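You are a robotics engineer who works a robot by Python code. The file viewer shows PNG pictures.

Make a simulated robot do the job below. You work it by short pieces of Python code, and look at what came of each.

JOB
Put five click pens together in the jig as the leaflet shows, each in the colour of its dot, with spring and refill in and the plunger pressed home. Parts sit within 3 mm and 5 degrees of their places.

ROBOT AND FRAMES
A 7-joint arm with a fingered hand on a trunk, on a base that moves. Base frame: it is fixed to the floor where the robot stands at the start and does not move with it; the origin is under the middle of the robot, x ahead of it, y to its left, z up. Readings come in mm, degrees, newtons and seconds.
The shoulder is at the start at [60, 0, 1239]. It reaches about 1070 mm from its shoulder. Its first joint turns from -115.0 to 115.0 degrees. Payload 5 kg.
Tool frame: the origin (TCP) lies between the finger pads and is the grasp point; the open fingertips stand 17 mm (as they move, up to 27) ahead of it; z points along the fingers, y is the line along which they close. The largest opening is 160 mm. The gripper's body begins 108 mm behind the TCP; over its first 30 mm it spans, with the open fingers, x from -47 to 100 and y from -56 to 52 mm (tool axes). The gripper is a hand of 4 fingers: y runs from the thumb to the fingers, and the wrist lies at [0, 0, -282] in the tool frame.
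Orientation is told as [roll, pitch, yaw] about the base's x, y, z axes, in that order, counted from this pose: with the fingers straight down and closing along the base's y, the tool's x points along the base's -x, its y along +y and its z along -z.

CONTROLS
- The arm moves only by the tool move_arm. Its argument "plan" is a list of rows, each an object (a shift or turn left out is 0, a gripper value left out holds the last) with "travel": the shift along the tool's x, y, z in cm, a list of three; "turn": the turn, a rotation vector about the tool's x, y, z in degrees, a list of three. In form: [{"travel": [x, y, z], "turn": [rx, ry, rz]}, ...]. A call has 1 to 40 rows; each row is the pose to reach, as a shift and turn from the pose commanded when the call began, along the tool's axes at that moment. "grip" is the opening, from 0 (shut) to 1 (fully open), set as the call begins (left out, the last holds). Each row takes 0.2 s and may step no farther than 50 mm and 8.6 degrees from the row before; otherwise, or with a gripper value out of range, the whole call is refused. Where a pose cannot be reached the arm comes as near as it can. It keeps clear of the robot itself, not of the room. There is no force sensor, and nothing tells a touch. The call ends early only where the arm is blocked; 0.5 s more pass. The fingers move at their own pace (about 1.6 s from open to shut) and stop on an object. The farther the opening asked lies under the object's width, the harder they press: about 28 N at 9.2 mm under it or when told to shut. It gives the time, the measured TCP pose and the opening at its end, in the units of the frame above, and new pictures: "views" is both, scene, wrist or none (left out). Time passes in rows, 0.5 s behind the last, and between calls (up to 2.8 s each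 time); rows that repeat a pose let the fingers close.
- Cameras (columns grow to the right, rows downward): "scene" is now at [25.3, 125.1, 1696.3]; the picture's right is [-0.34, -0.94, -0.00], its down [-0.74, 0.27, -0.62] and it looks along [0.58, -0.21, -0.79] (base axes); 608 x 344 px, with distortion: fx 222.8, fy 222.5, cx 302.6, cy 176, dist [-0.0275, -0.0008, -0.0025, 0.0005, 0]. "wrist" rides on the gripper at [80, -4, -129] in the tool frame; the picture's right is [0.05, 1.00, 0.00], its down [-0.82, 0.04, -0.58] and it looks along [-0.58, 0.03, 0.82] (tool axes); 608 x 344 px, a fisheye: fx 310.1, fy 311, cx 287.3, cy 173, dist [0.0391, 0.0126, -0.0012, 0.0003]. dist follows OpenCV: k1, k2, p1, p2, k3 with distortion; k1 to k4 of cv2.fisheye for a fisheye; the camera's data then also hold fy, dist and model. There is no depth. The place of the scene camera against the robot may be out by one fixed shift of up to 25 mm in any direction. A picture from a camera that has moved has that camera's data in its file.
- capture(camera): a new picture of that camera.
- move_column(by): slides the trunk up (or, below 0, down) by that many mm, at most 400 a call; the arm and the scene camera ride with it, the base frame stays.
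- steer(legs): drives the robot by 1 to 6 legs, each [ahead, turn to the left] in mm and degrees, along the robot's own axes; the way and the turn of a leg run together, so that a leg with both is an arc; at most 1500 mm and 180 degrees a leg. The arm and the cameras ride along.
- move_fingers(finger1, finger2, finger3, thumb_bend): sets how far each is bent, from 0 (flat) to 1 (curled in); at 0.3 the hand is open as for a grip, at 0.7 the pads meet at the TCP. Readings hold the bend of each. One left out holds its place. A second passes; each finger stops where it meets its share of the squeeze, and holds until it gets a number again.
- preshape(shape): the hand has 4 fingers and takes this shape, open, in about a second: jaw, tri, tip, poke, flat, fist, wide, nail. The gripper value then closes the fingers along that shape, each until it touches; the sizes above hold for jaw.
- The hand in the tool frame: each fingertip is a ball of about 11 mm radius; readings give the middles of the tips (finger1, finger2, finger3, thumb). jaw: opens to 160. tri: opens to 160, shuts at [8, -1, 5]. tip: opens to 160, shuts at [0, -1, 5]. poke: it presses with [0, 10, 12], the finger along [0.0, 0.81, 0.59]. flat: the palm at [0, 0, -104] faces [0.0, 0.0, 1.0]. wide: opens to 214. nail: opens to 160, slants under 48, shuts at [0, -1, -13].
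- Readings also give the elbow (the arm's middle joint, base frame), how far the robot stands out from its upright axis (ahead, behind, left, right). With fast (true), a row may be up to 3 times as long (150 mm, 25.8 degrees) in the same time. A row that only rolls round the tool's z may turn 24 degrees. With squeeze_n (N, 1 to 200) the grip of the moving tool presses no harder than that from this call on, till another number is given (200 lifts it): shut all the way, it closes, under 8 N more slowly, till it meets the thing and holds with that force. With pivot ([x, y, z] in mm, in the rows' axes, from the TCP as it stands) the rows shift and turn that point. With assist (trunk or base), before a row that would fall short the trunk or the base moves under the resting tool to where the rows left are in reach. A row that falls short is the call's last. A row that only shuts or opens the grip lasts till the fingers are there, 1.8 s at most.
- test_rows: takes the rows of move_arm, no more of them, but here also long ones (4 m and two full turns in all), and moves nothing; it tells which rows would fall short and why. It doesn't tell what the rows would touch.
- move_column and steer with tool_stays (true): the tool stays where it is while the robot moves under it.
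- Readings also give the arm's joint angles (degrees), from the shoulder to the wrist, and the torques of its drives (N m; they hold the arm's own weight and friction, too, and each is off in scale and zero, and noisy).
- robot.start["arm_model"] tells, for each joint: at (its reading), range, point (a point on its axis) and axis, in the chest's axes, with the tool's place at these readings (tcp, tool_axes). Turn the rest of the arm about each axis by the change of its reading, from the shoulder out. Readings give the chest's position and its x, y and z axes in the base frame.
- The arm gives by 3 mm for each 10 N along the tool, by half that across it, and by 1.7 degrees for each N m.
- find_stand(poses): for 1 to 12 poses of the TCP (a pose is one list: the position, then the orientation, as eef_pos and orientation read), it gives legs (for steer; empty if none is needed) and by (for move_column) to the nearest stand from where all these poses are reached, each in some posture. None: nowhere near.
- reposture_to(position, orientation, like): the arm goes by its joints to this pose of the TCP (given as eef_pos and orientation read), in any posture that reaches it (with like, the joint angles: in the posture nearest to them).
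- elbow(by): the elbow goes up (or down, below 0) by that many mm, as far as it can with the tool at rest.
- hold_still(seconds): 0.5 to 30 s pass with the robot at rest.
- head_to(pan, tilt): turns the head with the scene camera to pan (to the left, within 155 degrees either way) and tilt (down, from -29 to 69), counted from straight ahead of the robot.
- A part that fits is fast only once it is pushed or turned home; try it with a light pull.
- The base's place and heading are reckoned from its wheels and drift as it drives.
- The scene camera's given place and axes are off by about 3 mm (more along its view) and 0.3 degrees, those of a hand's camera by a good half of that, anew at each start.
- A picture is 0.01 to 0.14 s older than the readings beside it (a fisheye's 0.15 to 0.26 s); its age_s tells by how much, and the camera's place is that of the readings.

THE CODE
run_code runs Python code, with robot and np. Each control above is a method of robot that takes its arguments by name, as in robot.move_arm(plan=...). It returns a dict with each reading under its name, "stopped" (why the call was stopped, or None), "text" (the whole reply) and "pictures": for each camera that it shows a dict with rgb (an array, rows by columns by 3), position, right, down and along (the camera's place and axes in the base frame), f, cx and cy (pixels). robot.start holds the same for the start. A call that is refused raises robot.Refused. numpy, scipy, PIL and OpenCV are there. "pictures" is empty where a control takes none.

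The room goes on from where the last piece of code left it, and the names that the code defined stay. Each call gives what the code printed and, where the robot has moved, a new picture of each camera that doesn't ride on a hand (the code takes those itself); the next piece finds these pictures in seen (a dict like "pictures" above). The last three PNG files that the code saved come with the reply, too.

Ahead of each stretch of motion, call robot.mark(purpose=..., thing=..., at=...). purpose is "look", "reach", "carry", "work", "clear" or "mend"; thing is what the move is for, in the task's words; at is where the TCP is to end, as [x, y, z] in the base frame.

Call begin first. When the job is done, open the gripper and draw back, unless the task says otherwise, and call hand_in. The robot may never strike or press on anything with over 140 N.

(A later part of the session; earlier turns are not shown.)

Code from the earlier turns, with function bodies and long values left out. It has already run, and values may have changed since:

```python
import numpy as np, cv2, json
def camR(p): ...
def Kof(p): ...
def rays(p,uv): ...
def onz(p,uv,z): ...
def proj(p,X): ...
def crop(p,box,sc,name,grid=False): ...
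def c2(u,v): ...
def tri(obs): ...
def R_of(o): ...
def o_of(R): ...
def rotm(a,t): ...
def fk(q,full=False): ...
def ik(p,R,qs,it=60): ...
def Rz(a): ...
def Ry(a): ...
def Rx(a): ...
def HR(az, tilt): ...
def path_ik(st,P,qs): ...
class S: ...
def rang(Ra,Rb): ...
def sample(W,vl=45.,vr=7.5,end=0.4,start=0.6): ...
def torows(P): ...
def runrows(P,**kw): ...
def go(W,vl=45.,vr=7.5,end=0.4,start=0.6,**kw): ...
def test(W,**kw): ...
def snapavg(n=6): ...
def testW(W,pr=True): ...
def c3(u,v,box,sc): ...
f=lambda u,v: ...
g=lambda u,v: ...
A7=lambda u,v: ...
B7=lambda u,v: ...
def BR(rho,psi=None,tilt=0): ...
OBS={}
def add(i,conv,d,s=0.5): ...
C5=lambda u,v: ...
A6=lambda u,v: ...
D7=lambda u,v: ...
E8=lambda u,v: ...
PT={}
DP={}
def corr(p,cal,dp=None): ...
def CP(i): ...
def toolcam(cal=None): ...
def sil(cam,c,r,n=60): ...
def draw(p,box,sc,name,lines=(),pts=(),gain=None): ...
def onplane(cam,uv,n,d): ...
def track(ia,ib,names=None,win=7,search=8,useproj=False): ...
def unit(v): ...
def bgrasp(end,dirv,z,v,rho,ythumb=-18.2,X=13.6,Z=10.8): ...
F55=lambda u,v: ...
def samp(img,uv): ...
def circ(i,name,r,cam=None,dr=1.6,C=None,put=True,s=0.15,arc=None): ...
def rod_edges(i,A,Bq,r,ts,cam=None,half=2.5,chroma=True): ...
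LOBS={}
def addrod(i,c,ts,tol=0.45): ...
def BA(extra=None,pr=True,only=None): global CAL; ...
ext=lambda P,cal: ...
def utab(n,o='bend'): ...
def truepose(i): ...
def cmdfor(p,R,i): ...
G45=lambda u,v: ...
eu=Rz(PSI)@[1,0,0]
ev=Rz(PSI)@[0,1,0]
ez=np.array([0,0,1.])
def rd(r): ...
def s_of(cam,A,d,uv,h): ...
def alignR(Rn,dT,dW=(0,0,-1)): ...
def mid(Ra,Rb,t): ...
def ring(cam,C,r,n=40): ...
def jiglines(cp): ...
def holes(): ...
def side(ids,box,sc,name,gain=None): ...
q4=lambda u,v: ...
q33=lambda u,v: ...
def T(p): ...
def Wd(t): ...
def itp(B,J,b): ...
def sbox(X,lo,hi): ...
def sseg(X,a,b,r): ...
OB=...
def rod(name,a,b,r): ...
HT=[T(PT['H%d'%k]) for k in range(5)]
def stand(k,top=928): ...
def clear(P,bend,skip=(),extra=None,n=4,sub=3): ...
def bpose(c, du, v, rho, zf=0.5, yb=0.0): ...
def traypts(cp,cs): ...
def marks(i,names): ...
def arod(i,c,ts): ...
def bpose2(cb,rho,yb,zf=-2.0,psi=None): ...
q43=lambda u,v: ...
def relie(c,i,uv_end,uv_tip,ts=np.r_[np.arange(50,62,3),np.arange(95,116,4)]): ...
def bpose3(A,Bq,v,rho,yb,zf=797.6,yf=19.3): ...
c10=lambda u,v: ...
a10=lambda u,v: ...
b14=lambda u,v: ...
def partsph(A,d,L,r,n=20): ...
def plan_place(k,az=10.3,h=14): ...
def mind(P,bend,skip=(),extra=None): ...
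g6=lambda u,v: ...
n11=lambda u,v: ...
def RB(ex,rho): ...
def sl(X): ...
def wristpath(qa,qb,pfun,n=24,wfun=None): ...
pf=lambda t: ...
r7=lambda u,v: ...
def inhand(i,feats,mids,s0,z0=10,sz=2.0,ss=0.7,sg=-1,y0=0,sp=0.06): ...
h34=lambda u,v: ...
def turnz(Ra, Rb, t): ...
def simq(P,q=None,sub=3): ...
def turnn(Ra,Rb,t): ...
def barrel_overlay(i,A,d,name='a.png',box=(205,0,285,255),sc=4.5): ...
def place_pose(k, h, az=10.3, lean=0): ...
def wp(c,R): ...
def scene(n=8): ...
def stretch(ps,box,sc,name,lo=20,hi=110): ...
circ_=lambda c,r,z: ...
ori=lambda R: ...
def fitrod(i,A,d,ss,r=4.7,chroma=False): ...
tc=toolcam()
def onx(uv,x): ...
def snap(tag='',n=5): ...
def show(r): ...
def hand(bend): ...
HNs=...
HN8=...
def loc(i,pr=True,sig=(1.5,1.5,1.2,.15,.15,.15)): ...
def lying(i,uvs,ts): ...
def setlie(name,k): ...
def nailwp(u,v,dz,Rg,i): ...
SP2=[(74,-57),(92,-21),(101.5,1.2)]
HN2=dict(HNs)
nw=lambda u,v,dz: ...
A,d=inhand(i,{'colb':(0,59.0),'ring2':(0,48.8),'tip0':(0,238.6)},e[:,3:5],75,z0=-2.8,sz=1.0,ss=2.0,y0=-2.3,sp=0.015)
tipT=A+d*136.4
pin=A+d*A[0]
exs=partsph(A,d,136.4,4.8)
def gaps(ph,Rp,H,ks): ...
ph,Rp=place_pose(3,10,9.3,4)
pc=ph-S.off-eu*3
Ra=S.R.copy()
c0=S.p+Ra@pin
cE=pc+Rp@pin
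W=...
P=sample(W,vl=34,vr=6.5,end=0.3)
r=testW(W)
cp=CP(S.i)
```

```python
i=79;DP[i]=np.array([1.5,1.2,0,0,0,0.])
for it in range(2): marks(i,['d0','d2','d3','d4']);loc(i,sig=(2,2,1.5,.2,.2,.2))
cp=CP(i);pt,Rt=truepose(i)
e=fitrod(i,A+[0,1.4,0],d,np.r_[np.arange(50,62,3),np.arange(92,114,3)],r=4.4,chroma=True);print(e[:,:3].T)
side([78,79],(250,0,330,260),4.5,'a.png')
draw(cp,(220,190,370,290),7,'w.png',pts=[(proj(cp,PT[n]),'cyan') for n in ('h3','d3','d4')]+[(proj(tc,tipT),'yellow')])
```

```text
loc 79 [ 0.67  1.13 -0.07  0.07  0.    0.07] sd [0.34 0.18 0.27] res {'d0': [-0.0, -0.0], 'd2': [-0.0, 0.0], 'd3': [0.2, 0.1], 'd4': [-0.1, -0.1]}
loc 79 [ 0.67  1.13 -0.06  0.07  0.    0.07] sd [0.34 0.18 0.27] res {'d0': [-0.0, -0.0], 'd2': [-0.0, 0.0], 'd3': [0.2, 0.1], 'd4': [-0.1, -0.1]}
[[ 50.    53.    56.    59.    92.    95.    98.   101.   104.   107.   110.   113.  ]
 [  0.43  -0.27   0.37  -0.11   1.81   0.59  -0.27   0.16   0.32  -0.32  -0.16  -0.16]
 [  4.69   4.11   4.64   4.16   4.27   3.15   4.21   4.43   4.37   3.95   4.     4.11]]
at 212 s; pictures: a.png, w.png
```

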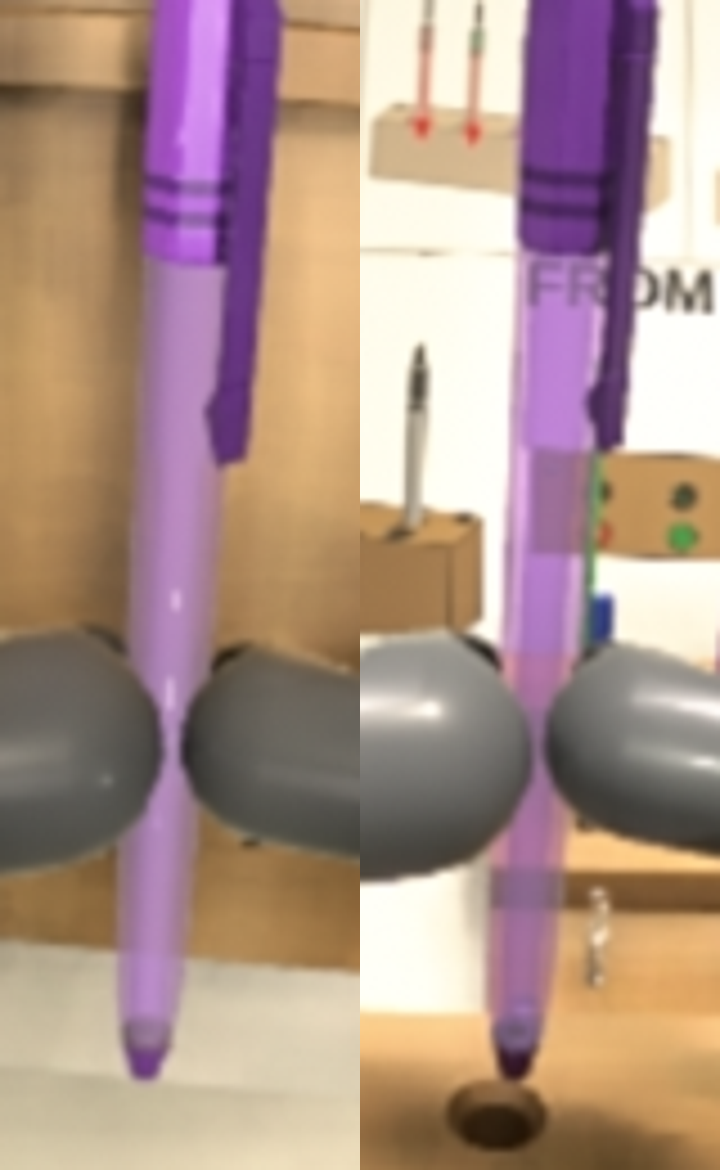

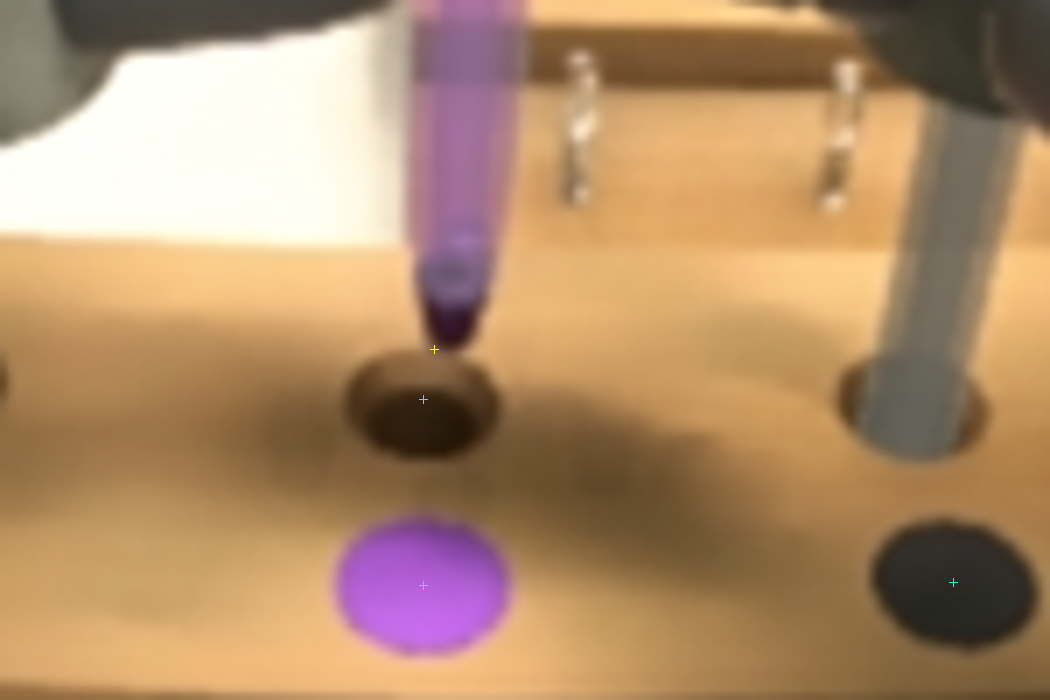

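```python
e=e[np.abs(e[:,2]-4.3)<0.4]
A,d=inhand(i,{'colb':(0,56.2),'ring2':(0,46.3),'tip0':(0,238.6)},e[:,3:5],76,z0=-2.5,sz=0.8,ss=2.0,y0=-0.8,sp=0.015)
tipT=A+d*136.4;print(A,d*100,'tip',T(pt+Rt@tipT)-T(PT['H3']),T(Rt@d*100));S.off=pt-S.p
def plc(k,h,az,lean,i): return cmdfor(*place_pose(k,h,az,lean),i)
HN3=dict(HNs);HN3['f3']=SP2
W=[plc(3,4,9.3,4,i),plc(3,-8,9.3,4,i),plc(3,-21,9.3,4,i)];P=sample(W,vl=7,end=0.5,start=0.6);clear(P,HN3,n=4)
rd(runrows(P))
p=snap('purple in');draw(p,(130,0,608,344),2.5,'w.png')
```

```text
y0,z0,s0 [-0.43 -2.65 76.64] yaw,pitch [ 0.06 -0.58] sd [0.07 0.69 0.29] [0.14 0.47] res [-0.2  0.3 -0.7  0.8 -0.7 -0.2 -1.2  2.6 -0.9  1.6 -7.9  2.  -0.  -0.8  2.1  1.3  1.3]
[76.63 -0.51 -1.87] [-99.99   0.11  -1.01] tip [-5.25 -2.09 11.8 ] [  5.61   1.   -99.84]
6 rows; nearest: [(-3.3, 'jig', 'f3mid', 5), (0.8, 'clip2', 'thmid', 3), (3.1, 'bar2', 'thmid', 5), (6.7, 'bar4', 'f2mid', 5)]
t 214.1 stop None T [ 566.6 -329.9  877.9] w 0.5 q [56.1, 83.4, 9.9, 104.3, -29.3, -107.7, 112.8] chest 1239.9
   err [-0.5 -2.2  4.8] [-0.3   0.48  0.01]
t 214.1 stop None T [ 566.6 -329.9  877.9] w 0.5 q [56.1, 83.4, 9.9, 104.3, -29.3, -107.7, 112.8] chest 1239.9
   err [-0.5 -2.2  4.8] [-0.3   0.48  0.01]
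   tips [[30.1, 108.5, -2.4], [-0.1, 10.0, -10.7], [-30.1, 101.2, 2.3], [-0.4, -13.3, -15.3]] [0.14, 0.74, 0.22, 0.87] tq [-1.08, -21.43, 4.31, -0.6, -0.67, -0.81, 0.34]
pic 80 purple in
at 214 s; pictures: scene, w.png
```

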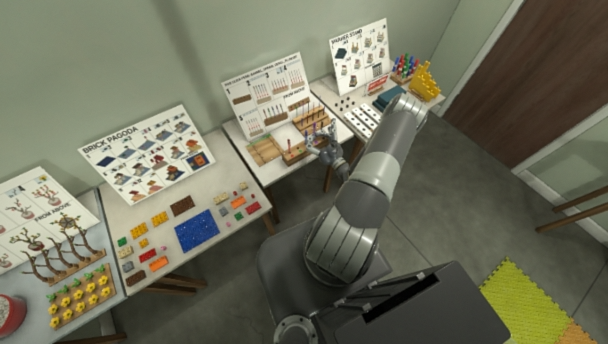

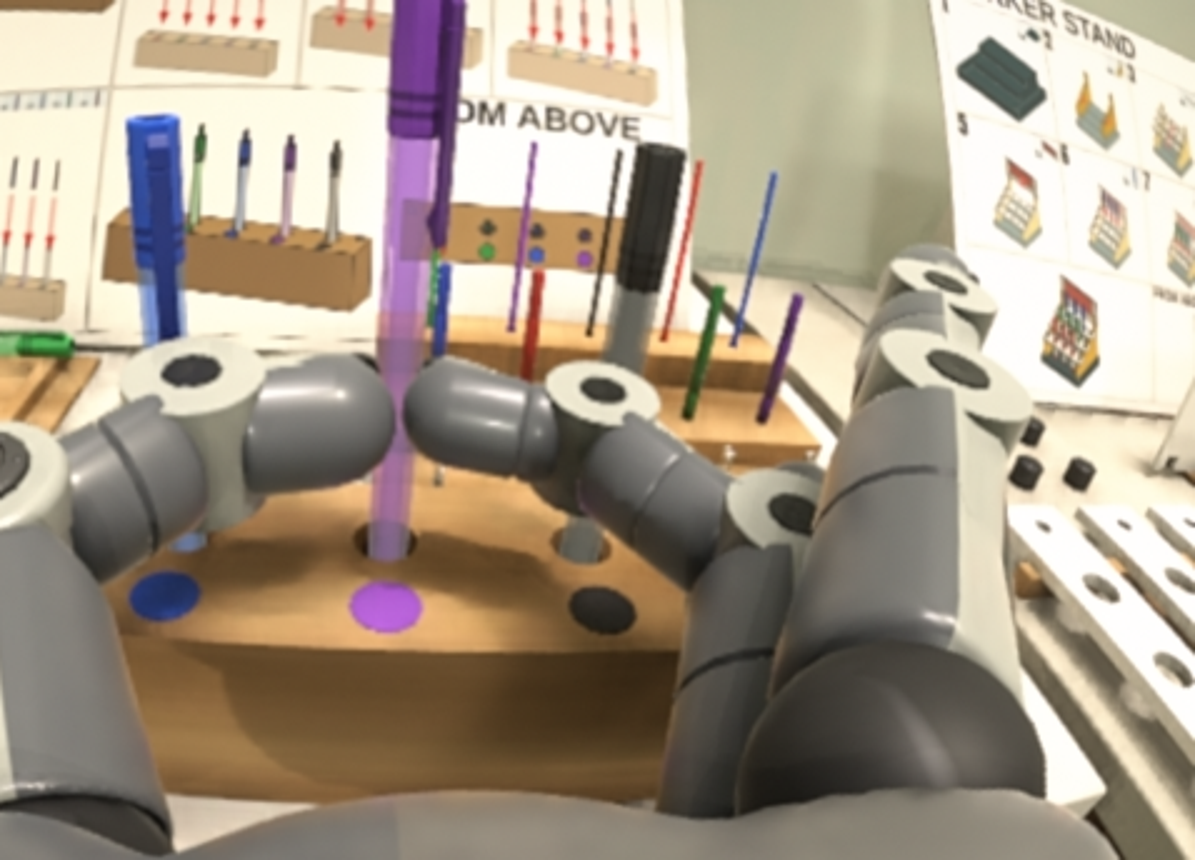

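```python
robot.mark(purpose='clear',thing='purple barrel',at=[float(x) for x in S.p-eu*25+ez*20])
rd(runrows([(S.p,S.R)],grip=8/160,squeeze_n=30))
p=snap('purple released');draw(p,(130,0,608,344),2.5,'w.png')
```

```text
t 215.4 stop None T [ 567.8 -329.6  876.6] w 6.2 q [55.3, 84.0, 9.3, 103.6, -28.3, -108.8, 113.5] chest 1241.5
   err [ 0.6 -1.7  3.5] [-0.34  0.28 -0.09]
t 215.4 stop None T [ 567.8 -329.6  876.6] w 6.2 q [55.3, 84.0, 9.3, 103.6, -28.3, -108.8, 113.5] chest 1241.5
   err [ 0.6 -1.7  3.5] [-0.34  0.28 -0.09]
   tips [[30.8, 108.3, -1.1], [-0.5, 13.3, -10.9], [-30.0, 103.1, 1.2], [0.6, -15.3, -14.1]] [0.15, 0.73, 0.2, 0.59] tq [-1.72, -22.5, 4.64, -0.48, -1.0, -1.35, 0.38]
pic 81 purple released
at 215 s; pictures: scene, w.png
```

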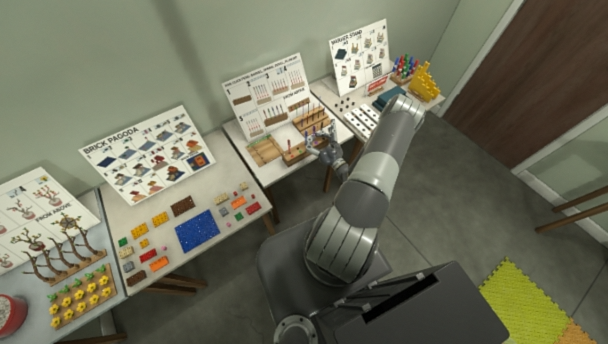

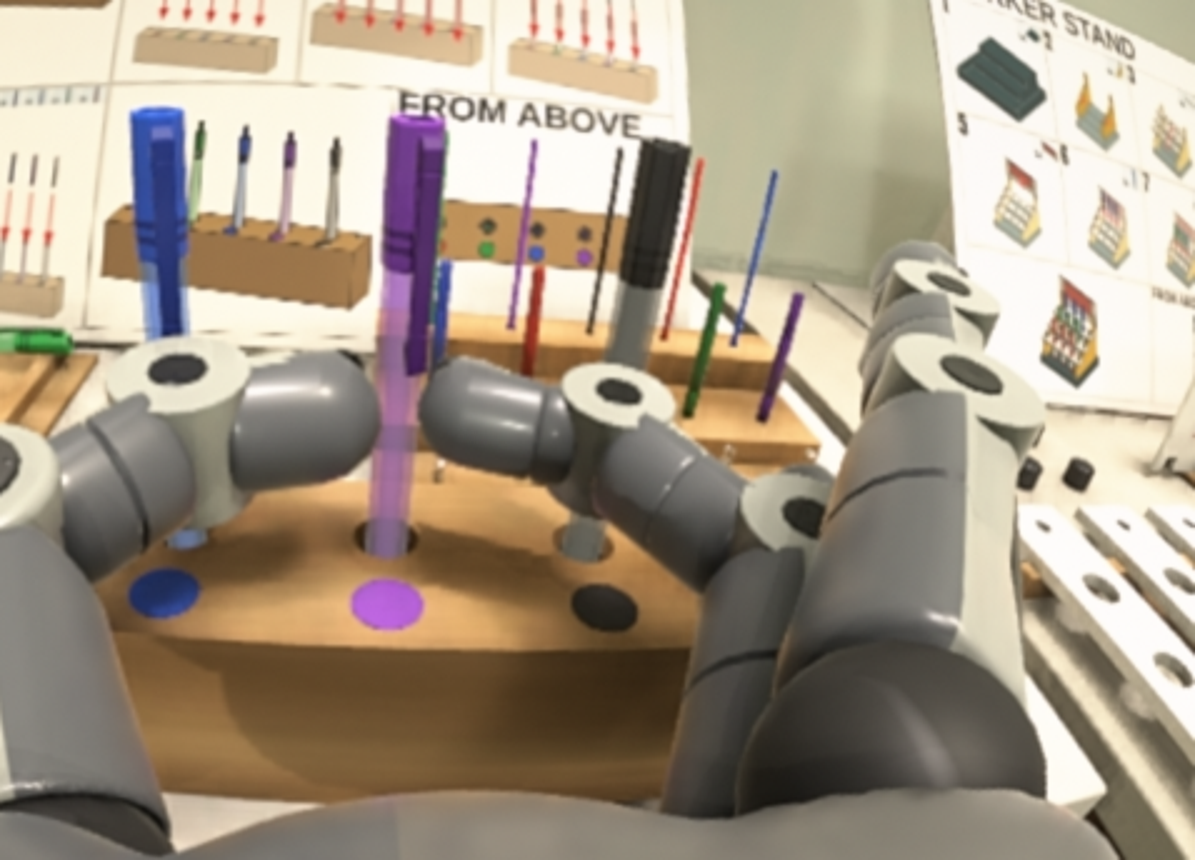

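```python
stand(3)
for k in (0,2,3,4): rod('bar%d'%k,HT[k],[*HT[k][:2],923],5.0)
Rg=RB(-ev,5.5);OFFT=np.array([0.3,-0.3,3.0]);S.off=np.array([0.3,-0.5,3.0]);_,Rc=cmdfor(np.zeros(3),Rg,75)
TN=np.array([0,-9.7,-2.0])
pg=Wd([751.5,-125.5,818])-Rg@TN-OFFT;Ra=S.R.copy()
W=[(S.p-eu*18+ez*12,Ra),(Wd([540,-322,960]),Ra),(Wd([565,-290,1012]),mid(Ra,Rc,0.12)),(Wd([640,-205,1030]),mid(Ra,Rc,0.48)),(Wd([712,-135,965]),mid(Ra,Rc,0.85)),(pg+ez*45-eu*4,mid(Ra,Rc,0.995)),(pg,Rc)]
P=sample(W,vl=42,vr=7.5);clear(P,HN8,n=8);testW(W+[(pg-ez*23,Rc)]);print(simq(P)[::2].round(0))
print(gaps(pg+OFFT-ez*22,Rg,HN8,('leaflet','tray','jig')))
```

```text
22 rows; nearest: [(5.8, 'clip2', 'thmid', 0), (7.3, 'bar3', 'f2tip', 0), (8.9, 'bar2', 'thmid', 0), (11.6, 'bar4', 'f2mid', 0), (12.0, 'leaflet', 'thprox', 21), (14.2, 'jig', 'f3mid', 0), (17.7, 'lieg', 'f2tip', 21), (19.7, 'tray', 'f3tip', 21)]
every row is in reach
[[  57.   81.    9.  108.  -29. -110.  113.]
 [  58.   69.   10.  120.  -28. -109.  113.]
 [  55.   57.   17.  134.  -13.  -98.  112.]
 [  49.   48.   24.  139.    4.  -85.  111.]
 [  42.   40.   31.  139.   21.  -68.  109.]
 [  34.   34.   32.  133.   39.  -48.  101.]
 [  22.   32.   27.  123.   66.  -32.   83.]
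 [  17.   37.   24.  111.  106.  -29.   52.]
 [  22.   47.   33.   98.  133.  -41.   37.]
 [  22.   60.   36.   83.  145.  -51.   33.]
 [  20.   69.   35.   75.  146.  -52.   32.]]
{'leaflet': (0.8, 'thprox'), 'tray': (-1.9, 'f1tip'), 'jig': (19.9, 'f1tip')}
at 215 s; pictures: scene
```

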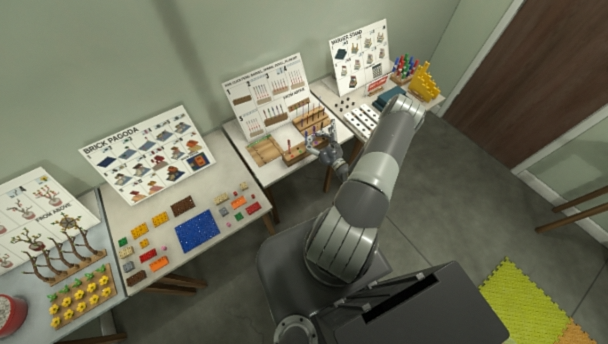

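```python
robot.mark(purpose='reach',thing='green barrel',at=[float(x) for x in pg-ez*22])
rd(runrows(P));rd(robot.hold_still(seconds=0.5))
p=snap('hover green');cp=CP(S.i)
draw(cp,(100,0,608,300),2.4,'w.png',pts=[(proj(cp,PT[n]),'cyan') for n in ('trayFR','tscrewF','tscrewB','gclip','leafBL')]+[(proj(cp,Wd([778,v,784.4])),'red') for v in (-100,-130,-160,-190)])
```

```text
t 220.4 stop None T [ 742.1 -127.4  811. ] w 8.2 q [20.7, 72.0, 35.2, 73.1, 144.9, -51.1, 31.1] chest 1239.8
   err [ 0.7 -2.2 -1.1] [0.5  0.2  0.05]
t 220.4 stop None T [ 742.1 -127.4  811. ] w 8.2 q [20.7, 72.0, 35.2, 73.1, 144.9, -51.1, 31.1] chest 1239.8
   err [ 0.7 -2.2 -1.1] [0.5  0.2  0.05]
   tips [[30.0, 125.0, -15.2], [-0.1, 15.2, -12.2], [-29.4, 123.2, -13.2], [0.6, -15.3, -14.1]] [0.01, 0.73, 0.02, 0.59] tq [1.72, -30.14, 7.31, -6.94, -0.12, -0.04, 0.09]
t 220.9 stop None T [ 742.1 -127.5  810.8] w 8.2 q [20.7, 71.9, 35.1, 73.3, 144.7, -50.9, 31.2] chest 1239.8
   err [ 0.7 -2.3 -1.3] [0.42 0.09 0.05]
   tips [[30.0, 125.0, -15.2], [-0.1, 15.2, -12.2], [-29.4, 123.2, -13.2], [0.6, -15.3, -14.1]] [0.01, 0.73, 0.02, 0.59] tq [1.24, -30.58, 7.1, -7.06, -0.21, 0.04, 0.16]
pic 82 hover green
at 221 s; pictures: scene, w.png
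```

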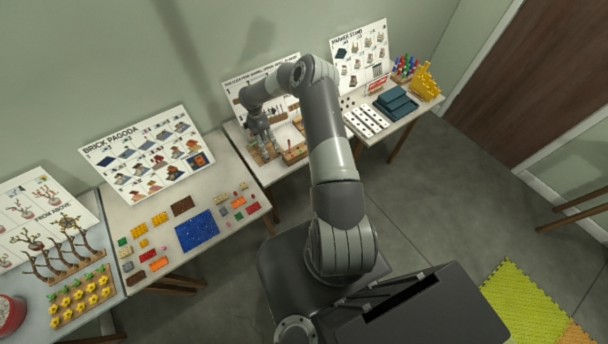

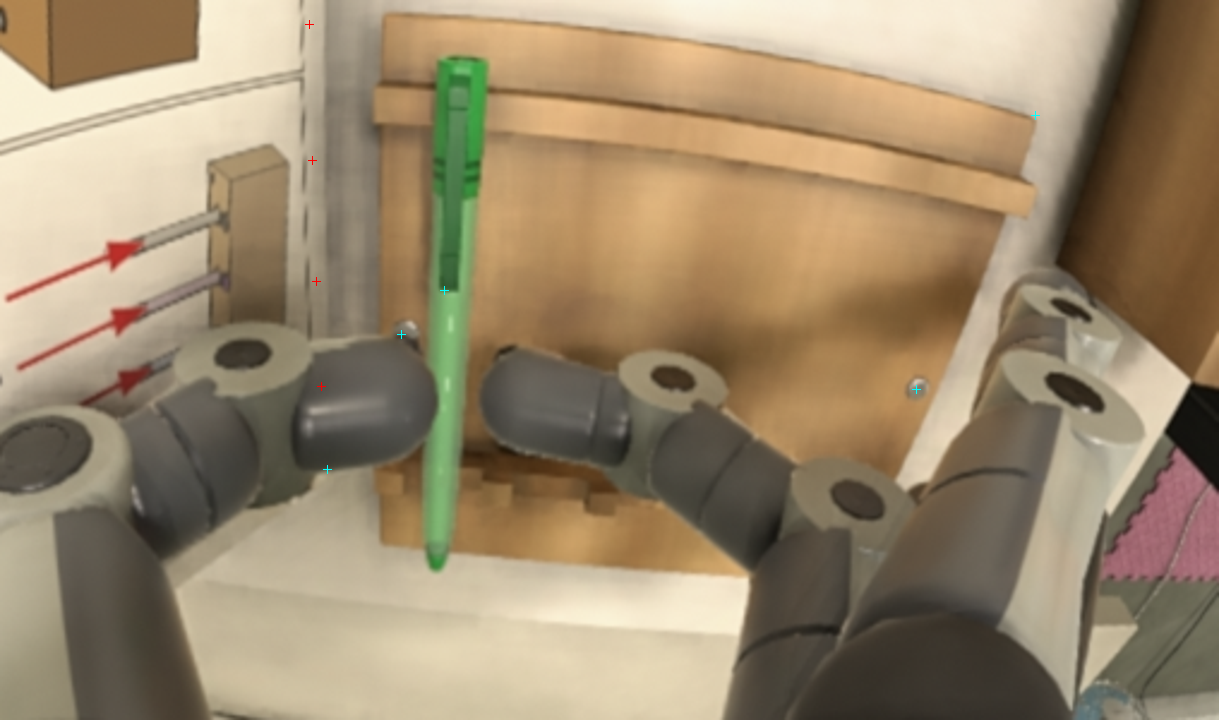

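```python
i=82
OBS[(i,'tscrewF')]=(100+918/2.4,387/2.4,0.4);OBS[(i,'trayFR')]=(100+1034/2.4,118/2.4,1.0);OBS[(i,'trayBR')]=(100+385/2.4,14/2.4,1.0);OBS[(i,'trayBL')]=(100+381/2.4,543/2.4,1.0)
e=rod_edges(i,PT['gend'],PT['gtip'],4.4,np.r_[np.arange(48,60,3),np.arange(98,112,3)]);print(e[:,:3].T);LOBS[(i,'gend','gtip')]=e[np.abs(e[:,2]-4.4)<0.5][:,3:5];loc(i)
pt,Rt=truepose(i);print('off',pt-S.p)
TNg=np.array([0,-8.5,-2.0])
for n,x in (('nail',TNg),('f1',[30,125,-15]),('held',[0,-1.5,-3.2])): print(n,T(pt+Rt@x))
nw=lambda u,v,dz:cmdfor(Wd([u,v,798+dz])-Rg@TNg,Rg,82)
P=[nw(751.6,-125.7,10),nw(751.6,-125.7,4.5),nw(751.6,-125.7,0.5),nw(751.6,-125.7,-1.6)]
S.off=pt-S.p;clear(P,HN8,n=3)
rd(runrows(P))
p=snap('at green');draw(CP(S.i),(100,0,608,300),2.4,'a.png')
```

```text
[[ 48.    51.    54.    57.    98.   101.   104.   107.   110.  ]
 [  1.09   0.06   0.06   0.06   0.     0.06   0.23   0.17   0.06]
 [  3.39   4.54   4.54   4.43   4.83   4.77   4.83   4.66   4.43]]
loc 82 [ 0.23  0.22  0.4   0.03 -0.07  0.  ] sd [0.19 0.34 0.49] res {'tscrewF': [-0.5, 0.3], 'trayFR': [0.4, -1.7], 'trayBR': [-2.1, -1.1], 'trayBL': [-1.4, 0.6]}
off [ 0.05 -0.54 -1.24]
nail [ 750.02 -125.74  813.66]
f1 [ 615.72 -155.01  813.64]
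held [ 742.93 -125.71  814.17]
4 rows; nearest: [(-1.8, 'tray', 'f3tip', 3), (0.1, 'leaflet', 'thprox', 3), (1.1, 'table', 'f3tip', 3)]
t 222.2 stop None T [ 743.4 -125.2  795.3] w 8.2 q [20.0, 73.5, 34.4, 72.3, 143.5, -49.7, 31.1] chest 1239.8
   err [ 0.  -0.1  0.5] [ 0.29 -0.19  0.14]
t 222.2 stop None T [ 743.4 -125.2  795.3] w 8.2 q [20.0, 73.5, 34.4, 72.3, 143.5, -49.7, 31.1] chest 1239.8
   err [ 0.  -0.1  0.5] [ 0.29 -0.19  0.14]
   tips [[30.0, 125.0, -15.2], [-0.1, 15.2, -12.2], [-29.4, 123.2, -13.2], [-0.3, -16.5, -14.4]] [0.01, 0.73, 0.02, 0.59] tq [0.53, -30.01, 7.23, -7.8, -0.2, 0.0, 0.18]
pic 83 at green
at 222 s; pictures: scene, a.png
```

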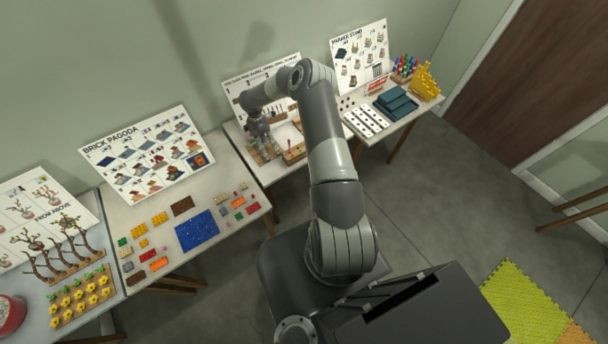

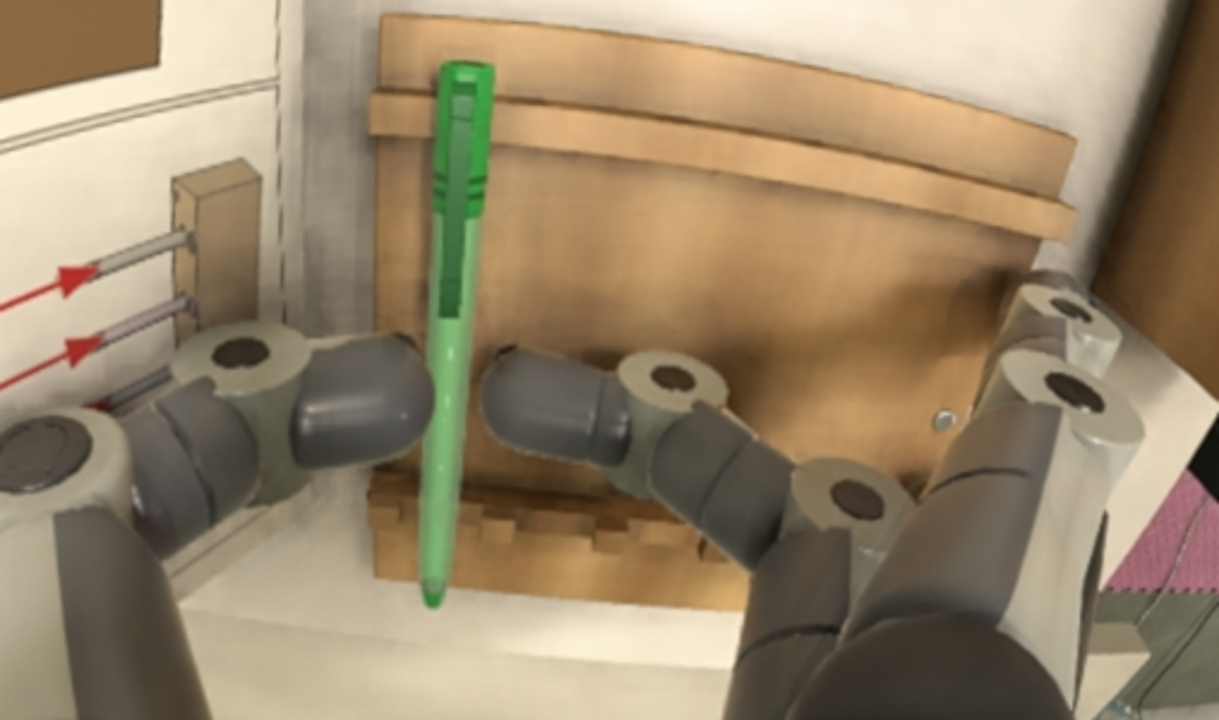

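```python
i=83
OBS[(i,'tscrewF')]=(100+943/2.4,420/2.4,0.4);OBS[(i,'trayFR')]=(100+1076/2.4,138/2.4,1.5)
e=rod_edges(i,PT['gend'],PT['gtip'],4.4,np.r_[np.arange(49,58,3),np.arange(90,112,3)]);LOBS[(i,'gend','gtip')]=e[np.abs(e[:,2]-4.5)<0.5][:,3:5];loc(i)
pt,Rt=truepose(i);hd=T(pt+Rt@[0,-2.0,-3.2]);print('held',hd)
dz=np.clip(796.3-hd[2],-3,0);du=np.clip(744.8-hd[0],-1.5,0.3)
p0_=S.p.copy()
P=[(p0_+(eu*du+ez*dz)*t,S.R) for t in (0.6,1,1,1,1)]
rd(runrows(P,grip=0.0,squeeze_n=5))
p=snap('green shut');draw(CP(S.i),(100,0,608,300),2.4,'a.png')
```

```text
loc 83 [ 0.77 -0.21  0.26  0.01  0.01  0.01] sd [0.17 0.38 0.48] res {'tscrewF': [-0.1, 0.1], 'trayFR': [0.1, -2.3]}
held [ 744.52 -124.69  799.97]
t 223.6 stop None T [ 741.  -125.4  796.4] w 1.0 q [19.8, 74.0, 34.8, 71.0, 144.8, -52.0, 30.8] chest 1239.9
   err [-2.6 -0.7  4.6] [0.07 0.99 0.13]
t 223.6 stop None T [ 741.  -125.4  796.4] w 1.0 q [19.8, 74.0, 34.8, 71.0, 144.8, -52.0, 30.8] chest 1239.9
   err [-2.6 -0.7  4.6] [0.07 0.99 0.13]
   tips [[29.9, 113.2, -5.5], [-0.6, 11.0, -11.8], [-30.3, 114.4, -7.5], [0.7, -15.0, -13.9]] [0.12, 0.74, 0.1, 0.85] tq [-0.87, -26.48, 7.24, -7.53, -0.25, 0.72, 0.18]
pic 84 green shut
at 224 s; pictures: scene, a.png
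```

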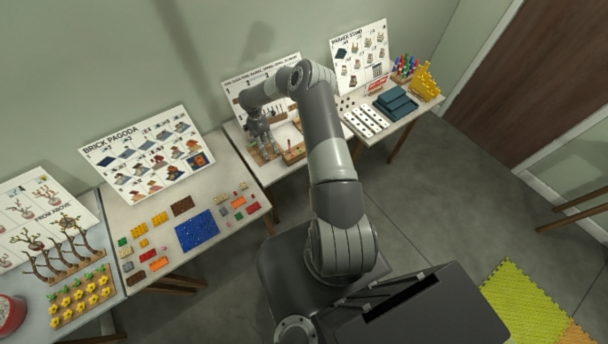

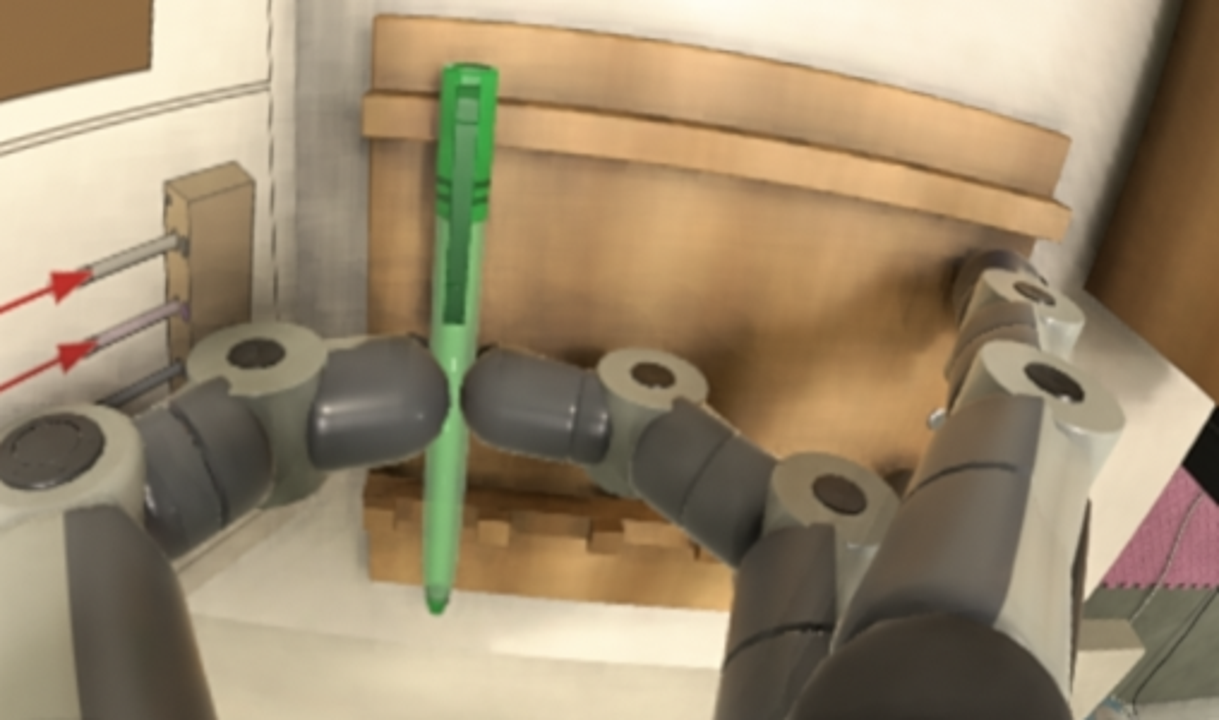

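```python
robot.mark(purpose='carry',thing='green barrel',at=[float(x) for x in PT['H1']+ez*50])
rd(runrows([(S.p+ez*h-eu*u,S.R) for h,u in ((9,0.5),(18,1),(27,2))]))
p=snap('green lifted');side([84,S.i,78],(235,0,335,270),4,'w.png')
```

```text
t 224.7 stop None T [ 741.  -126.2  821.5] w 0.7 q [20.9, 70.6, 35.4, 74.4, 144.8, -51.4, 31.5] chest 1239.8
   err [-0.5 -1.2  2.7] [ 0.15 -0.01  0.14]
t 224.7 stop None T [ 741.  -126.2  821.5] w 0.7 q [20.9, 70.6, 35.4, 74.4, 144.8, -51.4, 31.5] chest 1239.8
   err [-0.5 -1.2  2.7] [ 0.15 -0.01  0.14]
   tips [[30.1, 99.8, 3.1], [-0.6, 11.0, -11.8], [-30.3, 111.4, -3.1], [0.7, -15.0, -13.9]] [0.23, 0.74, 0.13, 0.85] tq [0.9, -28.69, 8.11, -7.61, -0.18, 0.04, 0.13]
pic 85 green lifted
at 225 s; pictures: scene, w.png
```

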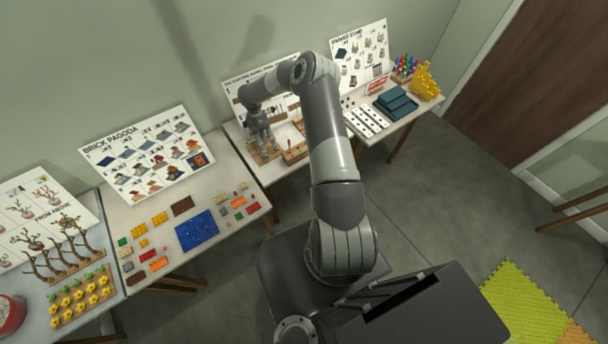

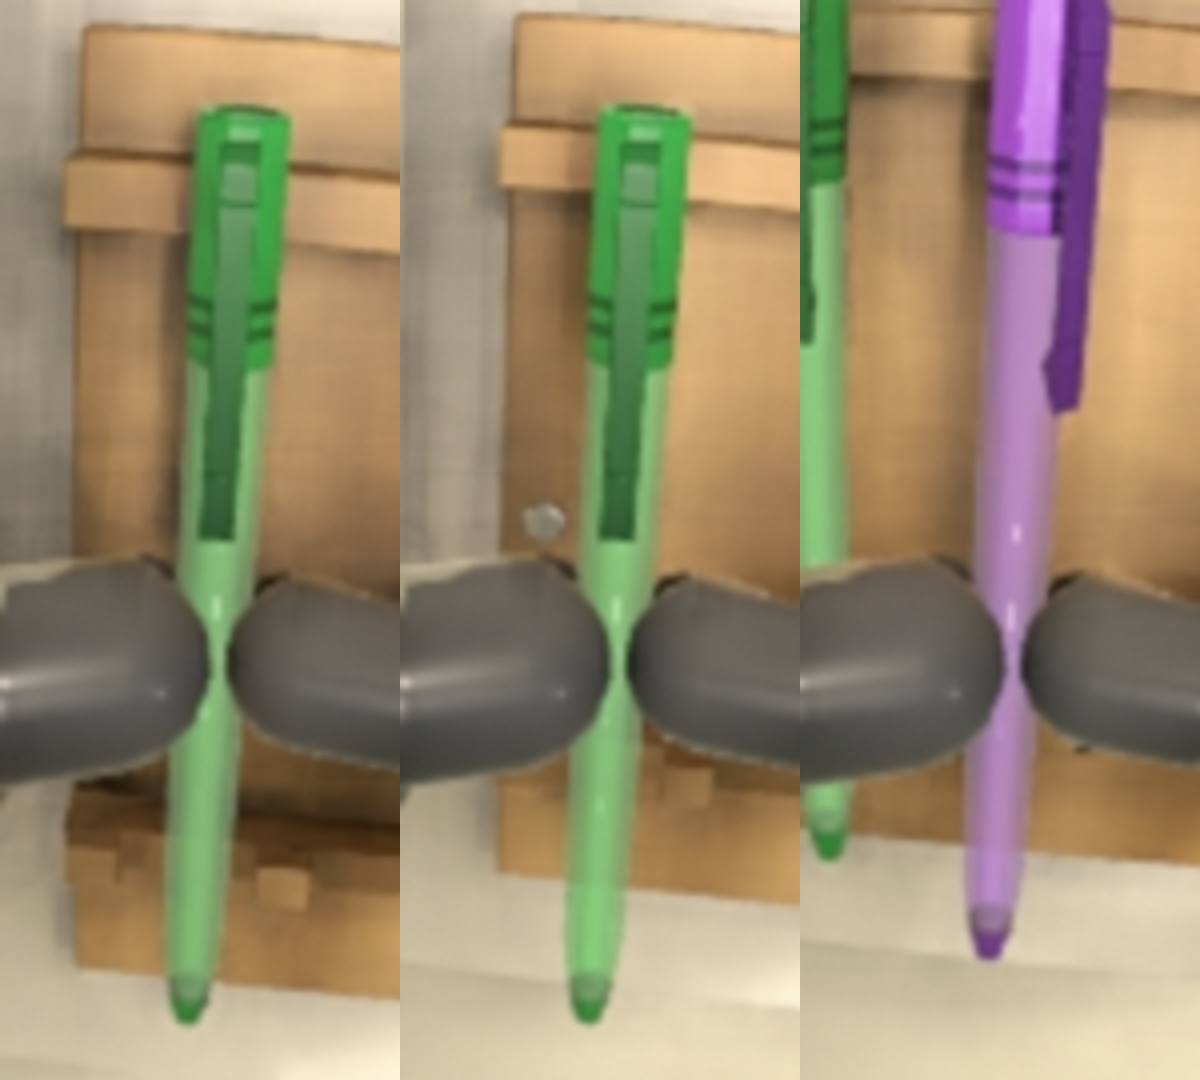

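```python
i=85
e=fitrod(i,np.array([61,-1.6,-2.8]),np.array([-1.,0,0]),np.r_[np.arange(31,45,3),np.arange(80,114,3)],r=4.4,chroma=True);print(e[:,:3].T)
e=e[np.abs(e[:,2]-4.5)<0.45];e=e[np.abs(e[:,1]-np.median(e[:,1]))<0.5]
A,d=inhand(i,{'top':(0,27.3),'clip':(0,135.0),'lineA':(0,51.3),'tip0':(0,254.5)},e[:,3:5],61,z0=-2.8,sz=1.0,ss=2.0,y0=-1.6,sp=0.015)
print(A,d*100)
tipT=A+d*136.4;pin=A+d*A[0];exs=partsph(A,d,136.4,4.8);OB.pop('lieg')
rod('clip0',[HT[0][0]-3.8,HT[0][1]-5,884],[HT[0][0]-3.8,HT[0][1]-5,924],2.2)
rod('clip3',[HT[3][0]-4.8,HT[3][1]-4,884],[HT[3][0]-4.8,HT[3][1]-4,924],2.2)
HNg=dict(HN2)
for az,lean in ((3.3,7),(1.3,8),(-0.7,9),(-1.7,10)):
  for h in (6,-10,-23):
    ph,Rp=place_pose(1,h,az,lean);print(az,lean,h,gaps(ph,Rp,HNg,('jig','bar0','clip0','bar2','clip2','bar3','clip3','bar4')))
```

```text
[[ 31.    34.    37.    40.    43.    80.    83.    86.    89.    92.    95.    98.   101.   104.   107.   110.   113.  ]
 [  0.11   0.16   0.21   0.16   0.32   0.75   0.27   0.21   0.27   0.37   0.21   0.27   0.21   0.43   0.16   0.27   0.32]
 [  4.48   4.43   4.27   4.53   4.59   4.48   4.75   4.69   4.75   4.64   4.27   4.53   4.59   4.37   4.11   4.11   4.16]]
y0,z0,s0 [-1.37 -3.2  60.87] yaw,pitch [0.11 0.36] sd [0.06 0.5  0.22] [0.1  0.31] res [-0.4 -0.1  0.4  0.9  0.2 -0.9 -0.1  0.5  0.2 -0.   0.3 -0.6 -2.2  0.1  0.4  0.1 -0.3  0.4  0.2  0.4 -0.5  0.7  0.3  0.1]
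[60.87 -1.48 -3.58] [-100.      0.19    0.64]
3.3 7 6 {'jig': (36.9, 'f3mid'), 'bar0': (6.1, 'thmid'), 'clip0': (4.2, 'thmid'), 'bar2': (16.3, 'f2mid'), 'clip2': (13.5, 'f2mid'), 'bar3': (2.4, 'f3tip'), 'clip3': (-1.0, 'f3tip'), 'bar4': (24.0, 'f3tip')}
3.3 7 -10 {'jig': (20.8, 'f3mid'), 'bar0': (4.3, 'thmid'), 'clip0': (2.2, 'thmid'), 'bar2': (14.5, 'f2mid'), 'clip2': (11.7, 'f2mid'), 'bar3': (0.8, 'f3tip'), 'clip3': (3.7, 'f3tip'), 'bar4': (23.3, 'f3tip')}
3.3 7 -23 {'jig': (7.7, 'f3mid'), 'bar0': (2.8, 'thmid'), 'clip0': (0.7, 'thmid'), 'bar2': (13.1, 'f2mid'), 'clip2': (10.4, 'f2mid'), 'bar3': (-0.4, 'f3tip'), 'clip3': (2.1, 'f1tip'), 'bar4': (22.8, 'f3tip')}
1.3 8 6 {'jig': (36.4, 'f3mid'), 'bar0': (6.2, 'thmid'), 'clip0': (4.3, 'thmid'), 'bar2': (19.1, 'f2mid'), 'clip2': (16.1, 'f2mid'), 'bar3': (6.2, 'f3tip'), 'clip3': (3.0, 'f3tip'), 'bar4': (26.2, 'f3tip')}
1.3 8 -10 {'jig': (20.3, 'f3mid'), 'bar0': (4.0, 'thmid'), 'clip0': (2.1, 'thmid'), 'bar2': (17.0, 'f2mid'), 'clip2': (14.2, 'f2mid'), 'bar3': (4.2, 'f3tip'), 'clip3': (6.6, 'f3tip'), 'bar4': (25.2, 'f3tip')}
1.3 8 -23 {'jig': (7.1, 'f3mid'), 'bar0': (2.3, 'thmid'), 'clip0': (0.3, 'thmid'), 'bar2': (15.3, 'f2mid'), 'clip2': (12.6, 'f2mid'), 'bar3': (2.6, 'f3tip'), 'clip3': (6.8, 'f1tip'), 'bar4': (24.5, 'f3tip')}
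-0.7 9 6 {'jig': (36.0, 'f3tip'), 'bar0': (6.3, 'thmid'), 'clip0': (4.5, 'thmid'), 'bar2': (21.8, 'f2mid'), 'clip2': (18.8, 'f2mid'), 'bar3': (10.2, 'f3tip'), 'clip3': (7.2, 'f3tip'), 'bar4': (28.9, 'f3tip')}
-0.7 9 -10 {'jig': (19.8, 'f3tip'), 'bar0': (3.8, 'thmid'), 'clip0': (2.0, 'thmid'), 'bar2': (19.4, 'f2mid'), 'clip2': (16.6, 'f2mid'), 'bar3': (7.8, 'f3tip'), 'clip3': (10.0, 'f3tip'), 'bar4': (27.6, 'f3tip')}
-0.7 9 -23 {'jig': (6.6, 'f3tip'), 'bar0': (1.8, 'thmid'), 'clip0': (-0.1, 'thmid'), 'bar2': (17.5, 'f2mid'), 'clip2': (14.8, 'f2mid'), 'bar3': (5.9, 'f3tip'), 'clip3': (11.6, 'f1tip'), 'bar4': (26.6, 'f3tip')}
-1.7 10 6 {'jig': (35.5, 'f3tip'), 'bar0': (7.0, 'thmid'), 'clip0': (5.3, 'thmid'), 'bar2': (23.8, 'f2mid'), 'clip2': (20.8, 'f2mid'), 'bar3': (12.7, 'f3tip'), 'clip3': (9.8, 'f3tip'), 'bar4': (30.7, 'f3tip')}
-1.7 10 -10 {'jig': (19.2, 'f3tip'), 'bar0': (4.3, 'thmid'), 'clip0': (2.5, 'thmid'), 'bar2': (21.2, 'f2mid'), 'clip2': (18.3, 'f2mid'), 'bar3': (10.0, 'f3tip'), 'clip3': (12.2, 'f3tip'), 'bar4': (29.1, 'f3tip')}
-1.7 10 -23 {'jig': (6.1, 'f3tip'), 'bar0': (2.1, 'thmid'), 'clip0': (0.2, 'thmid'), 'bar2': (19.1, 'f2mid'), 'clip2': (16.3, 'f2mid'), 'bar3': (7.9, 'f3tip'), 'clip3': (14.7, 'f1tip'), 'bar4': (27.9, 'f3tip')}
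at 225 s; pictures: none, as the robot has not moved
```

```python
ph,Rp=place_pose(1,10,2.0,8);S.off=np.array([-0.3,0,2.5]);pc=ph-S.off-eu*3
Ra=S.R.copy();c0=S.p+Ra@pin;cE=pc+Rp@pin
W=[wp(c0+ez*60-eu*4,Ra),wp(Wd([720,-132,975]),mid(Ra,Rp,0.2)),wp(Wd([645,-175,1036]),mid(Ra,Rp,0.6)),wp(Wd([562,-228,1022]),mid(Ra,Rp,0.96)),wp(cE+ez*45-eu*10,Rp),(pc,Rp)]
P=sample(W,vl=34,vr=6.5,end=0.3);clear(P,HNs,extra=exs,n=6);clear(P,HN2,extra=exs,n=6);r=testW(W+[(pc-ez*35,Rp)]);print(simq(P)[::3].round(0))
print([round(float(min(mind([x],HNs,extra=exs),mind([x],HN2,extra=exs))),1) for x in P])
assert mind(P,HN2,extra=exs)>4 and mind(P[2:16],HNs,extra=exs)>15 and 'every row' in r['text']
rd(runrows(P));rd(robot.hold_still(seconds=0.5))
p=snap('green at hole');cp=CP(S.i)
draw(cp,(0,0,608,344),2,'w.png',pts=[(proj(cp,PT[n]),'cyan') for n in ('h0','d0','h1','d1','d2','h3','d3','d4','jscrewL','rscrewL','rf0t','rf4t')]+[(proj(tc,tipT),'red')])
```

```text
24 rows; nearest: [(8.4, 'clip0', 'thmid', 23), (10.1, 'bar0', 'thmid', 23), (10.4, 'jig', 'part', 23), (12.8, 'clip3', 'f3tip', 23), (16.2, 'bar3', 'f3tip', 23), (18.9, 'clip2', 'f2mid', 23)]
24 rows; nearest: [(5.3, 'clip3', 'f3tip', 23), (8.4, 'bar3', 'f3tip', 23), (8.4, 'clip0', 'thmid', 23), (10.1, 'bar0', 'thmid', 23), (10.4, 'jig', 'part', 23), (18.9, 'clip2', 'f2mid', 23)]
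every row is in reach
[[  22.   68.   36.   76.  146.  -53.   32.]
 [  22.   53.   36.   90.  140.  -48.   35.]
 [  14.   40.   25.  106.  111.  -33.   52.]
 [  12.   33.   20.  122.   66.  -38.   91.]
 [  18.   35.   21.  135.   42.  -65.  114.]
 [  23.   45.   15.  141.   32.  -99.  126.]
 [  33.   59.    8.  138.   21. -131.  130.]
 [  39.   76.    4.  126.   14. -145.  131.]]
[29.6, 41.6, 49.6, 44.4, 44.1, 47.0, 49.8, 40.3, 33.1, 31.2, 35.7, 44.5, 53.2, 44.5, 39.7, 40.0, 41.5, 34.9, 33.9, 32.8, 25.2, 13.9, 9.6, 5.3]
t 229.9 stop None T [ 554.1 -238.9  921.6] w 0.6 q [40.4, 81.0, 6.0, 120.7, 9.8, -141.1, 126.6] chest 1241.7
   err [-1.3 -1.1  1.7] [0.21 0.   0.29]
t 229.9 stop None T [ 554.1 -238.9  921.6] w 0.6 q [40.4, 81.0, 6.0, 120.7, 9.8, -141.1, 126.6] chest 1241.7
   err [-1.3 -1.1  1.7] [0.21 0.   0.29]
   tips [[30.1, 99.8, 3.1], [-0.6, 11.0, -11.8], [-30.3, 111.4, -3.1], [-0.1, -13.3, -14.5]] [0.23, 0.74, 0.13, 0.85] tq [0.64, -22.36, 1.83, 1.27, -0.56, -1.42, -0.02]
t 230.4 stop None T [ 554.1 -239.   921.7] w 0.6 q [40.4, 80.9, 6.0, 120.8, 9.8, -141.0, 126.6] chest 1241.7
   err [-1.3 -1.2  1.8] [0.21 0.11 0.09]
   tips [[30.1, 99.8, 3.1], [-0.6, 11.0, -11.8], [-30.3, 111.4, -3.1], [-0.1, -13.3, -14.5]] [0.23, 0.74, 0.13, 0.85] tq [0.62, -21.8, 2.99, 1.11, -0.75, -1.46, -0.1]
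pic 86 green at hole
at 230 s; pictures: scene, w.png
```

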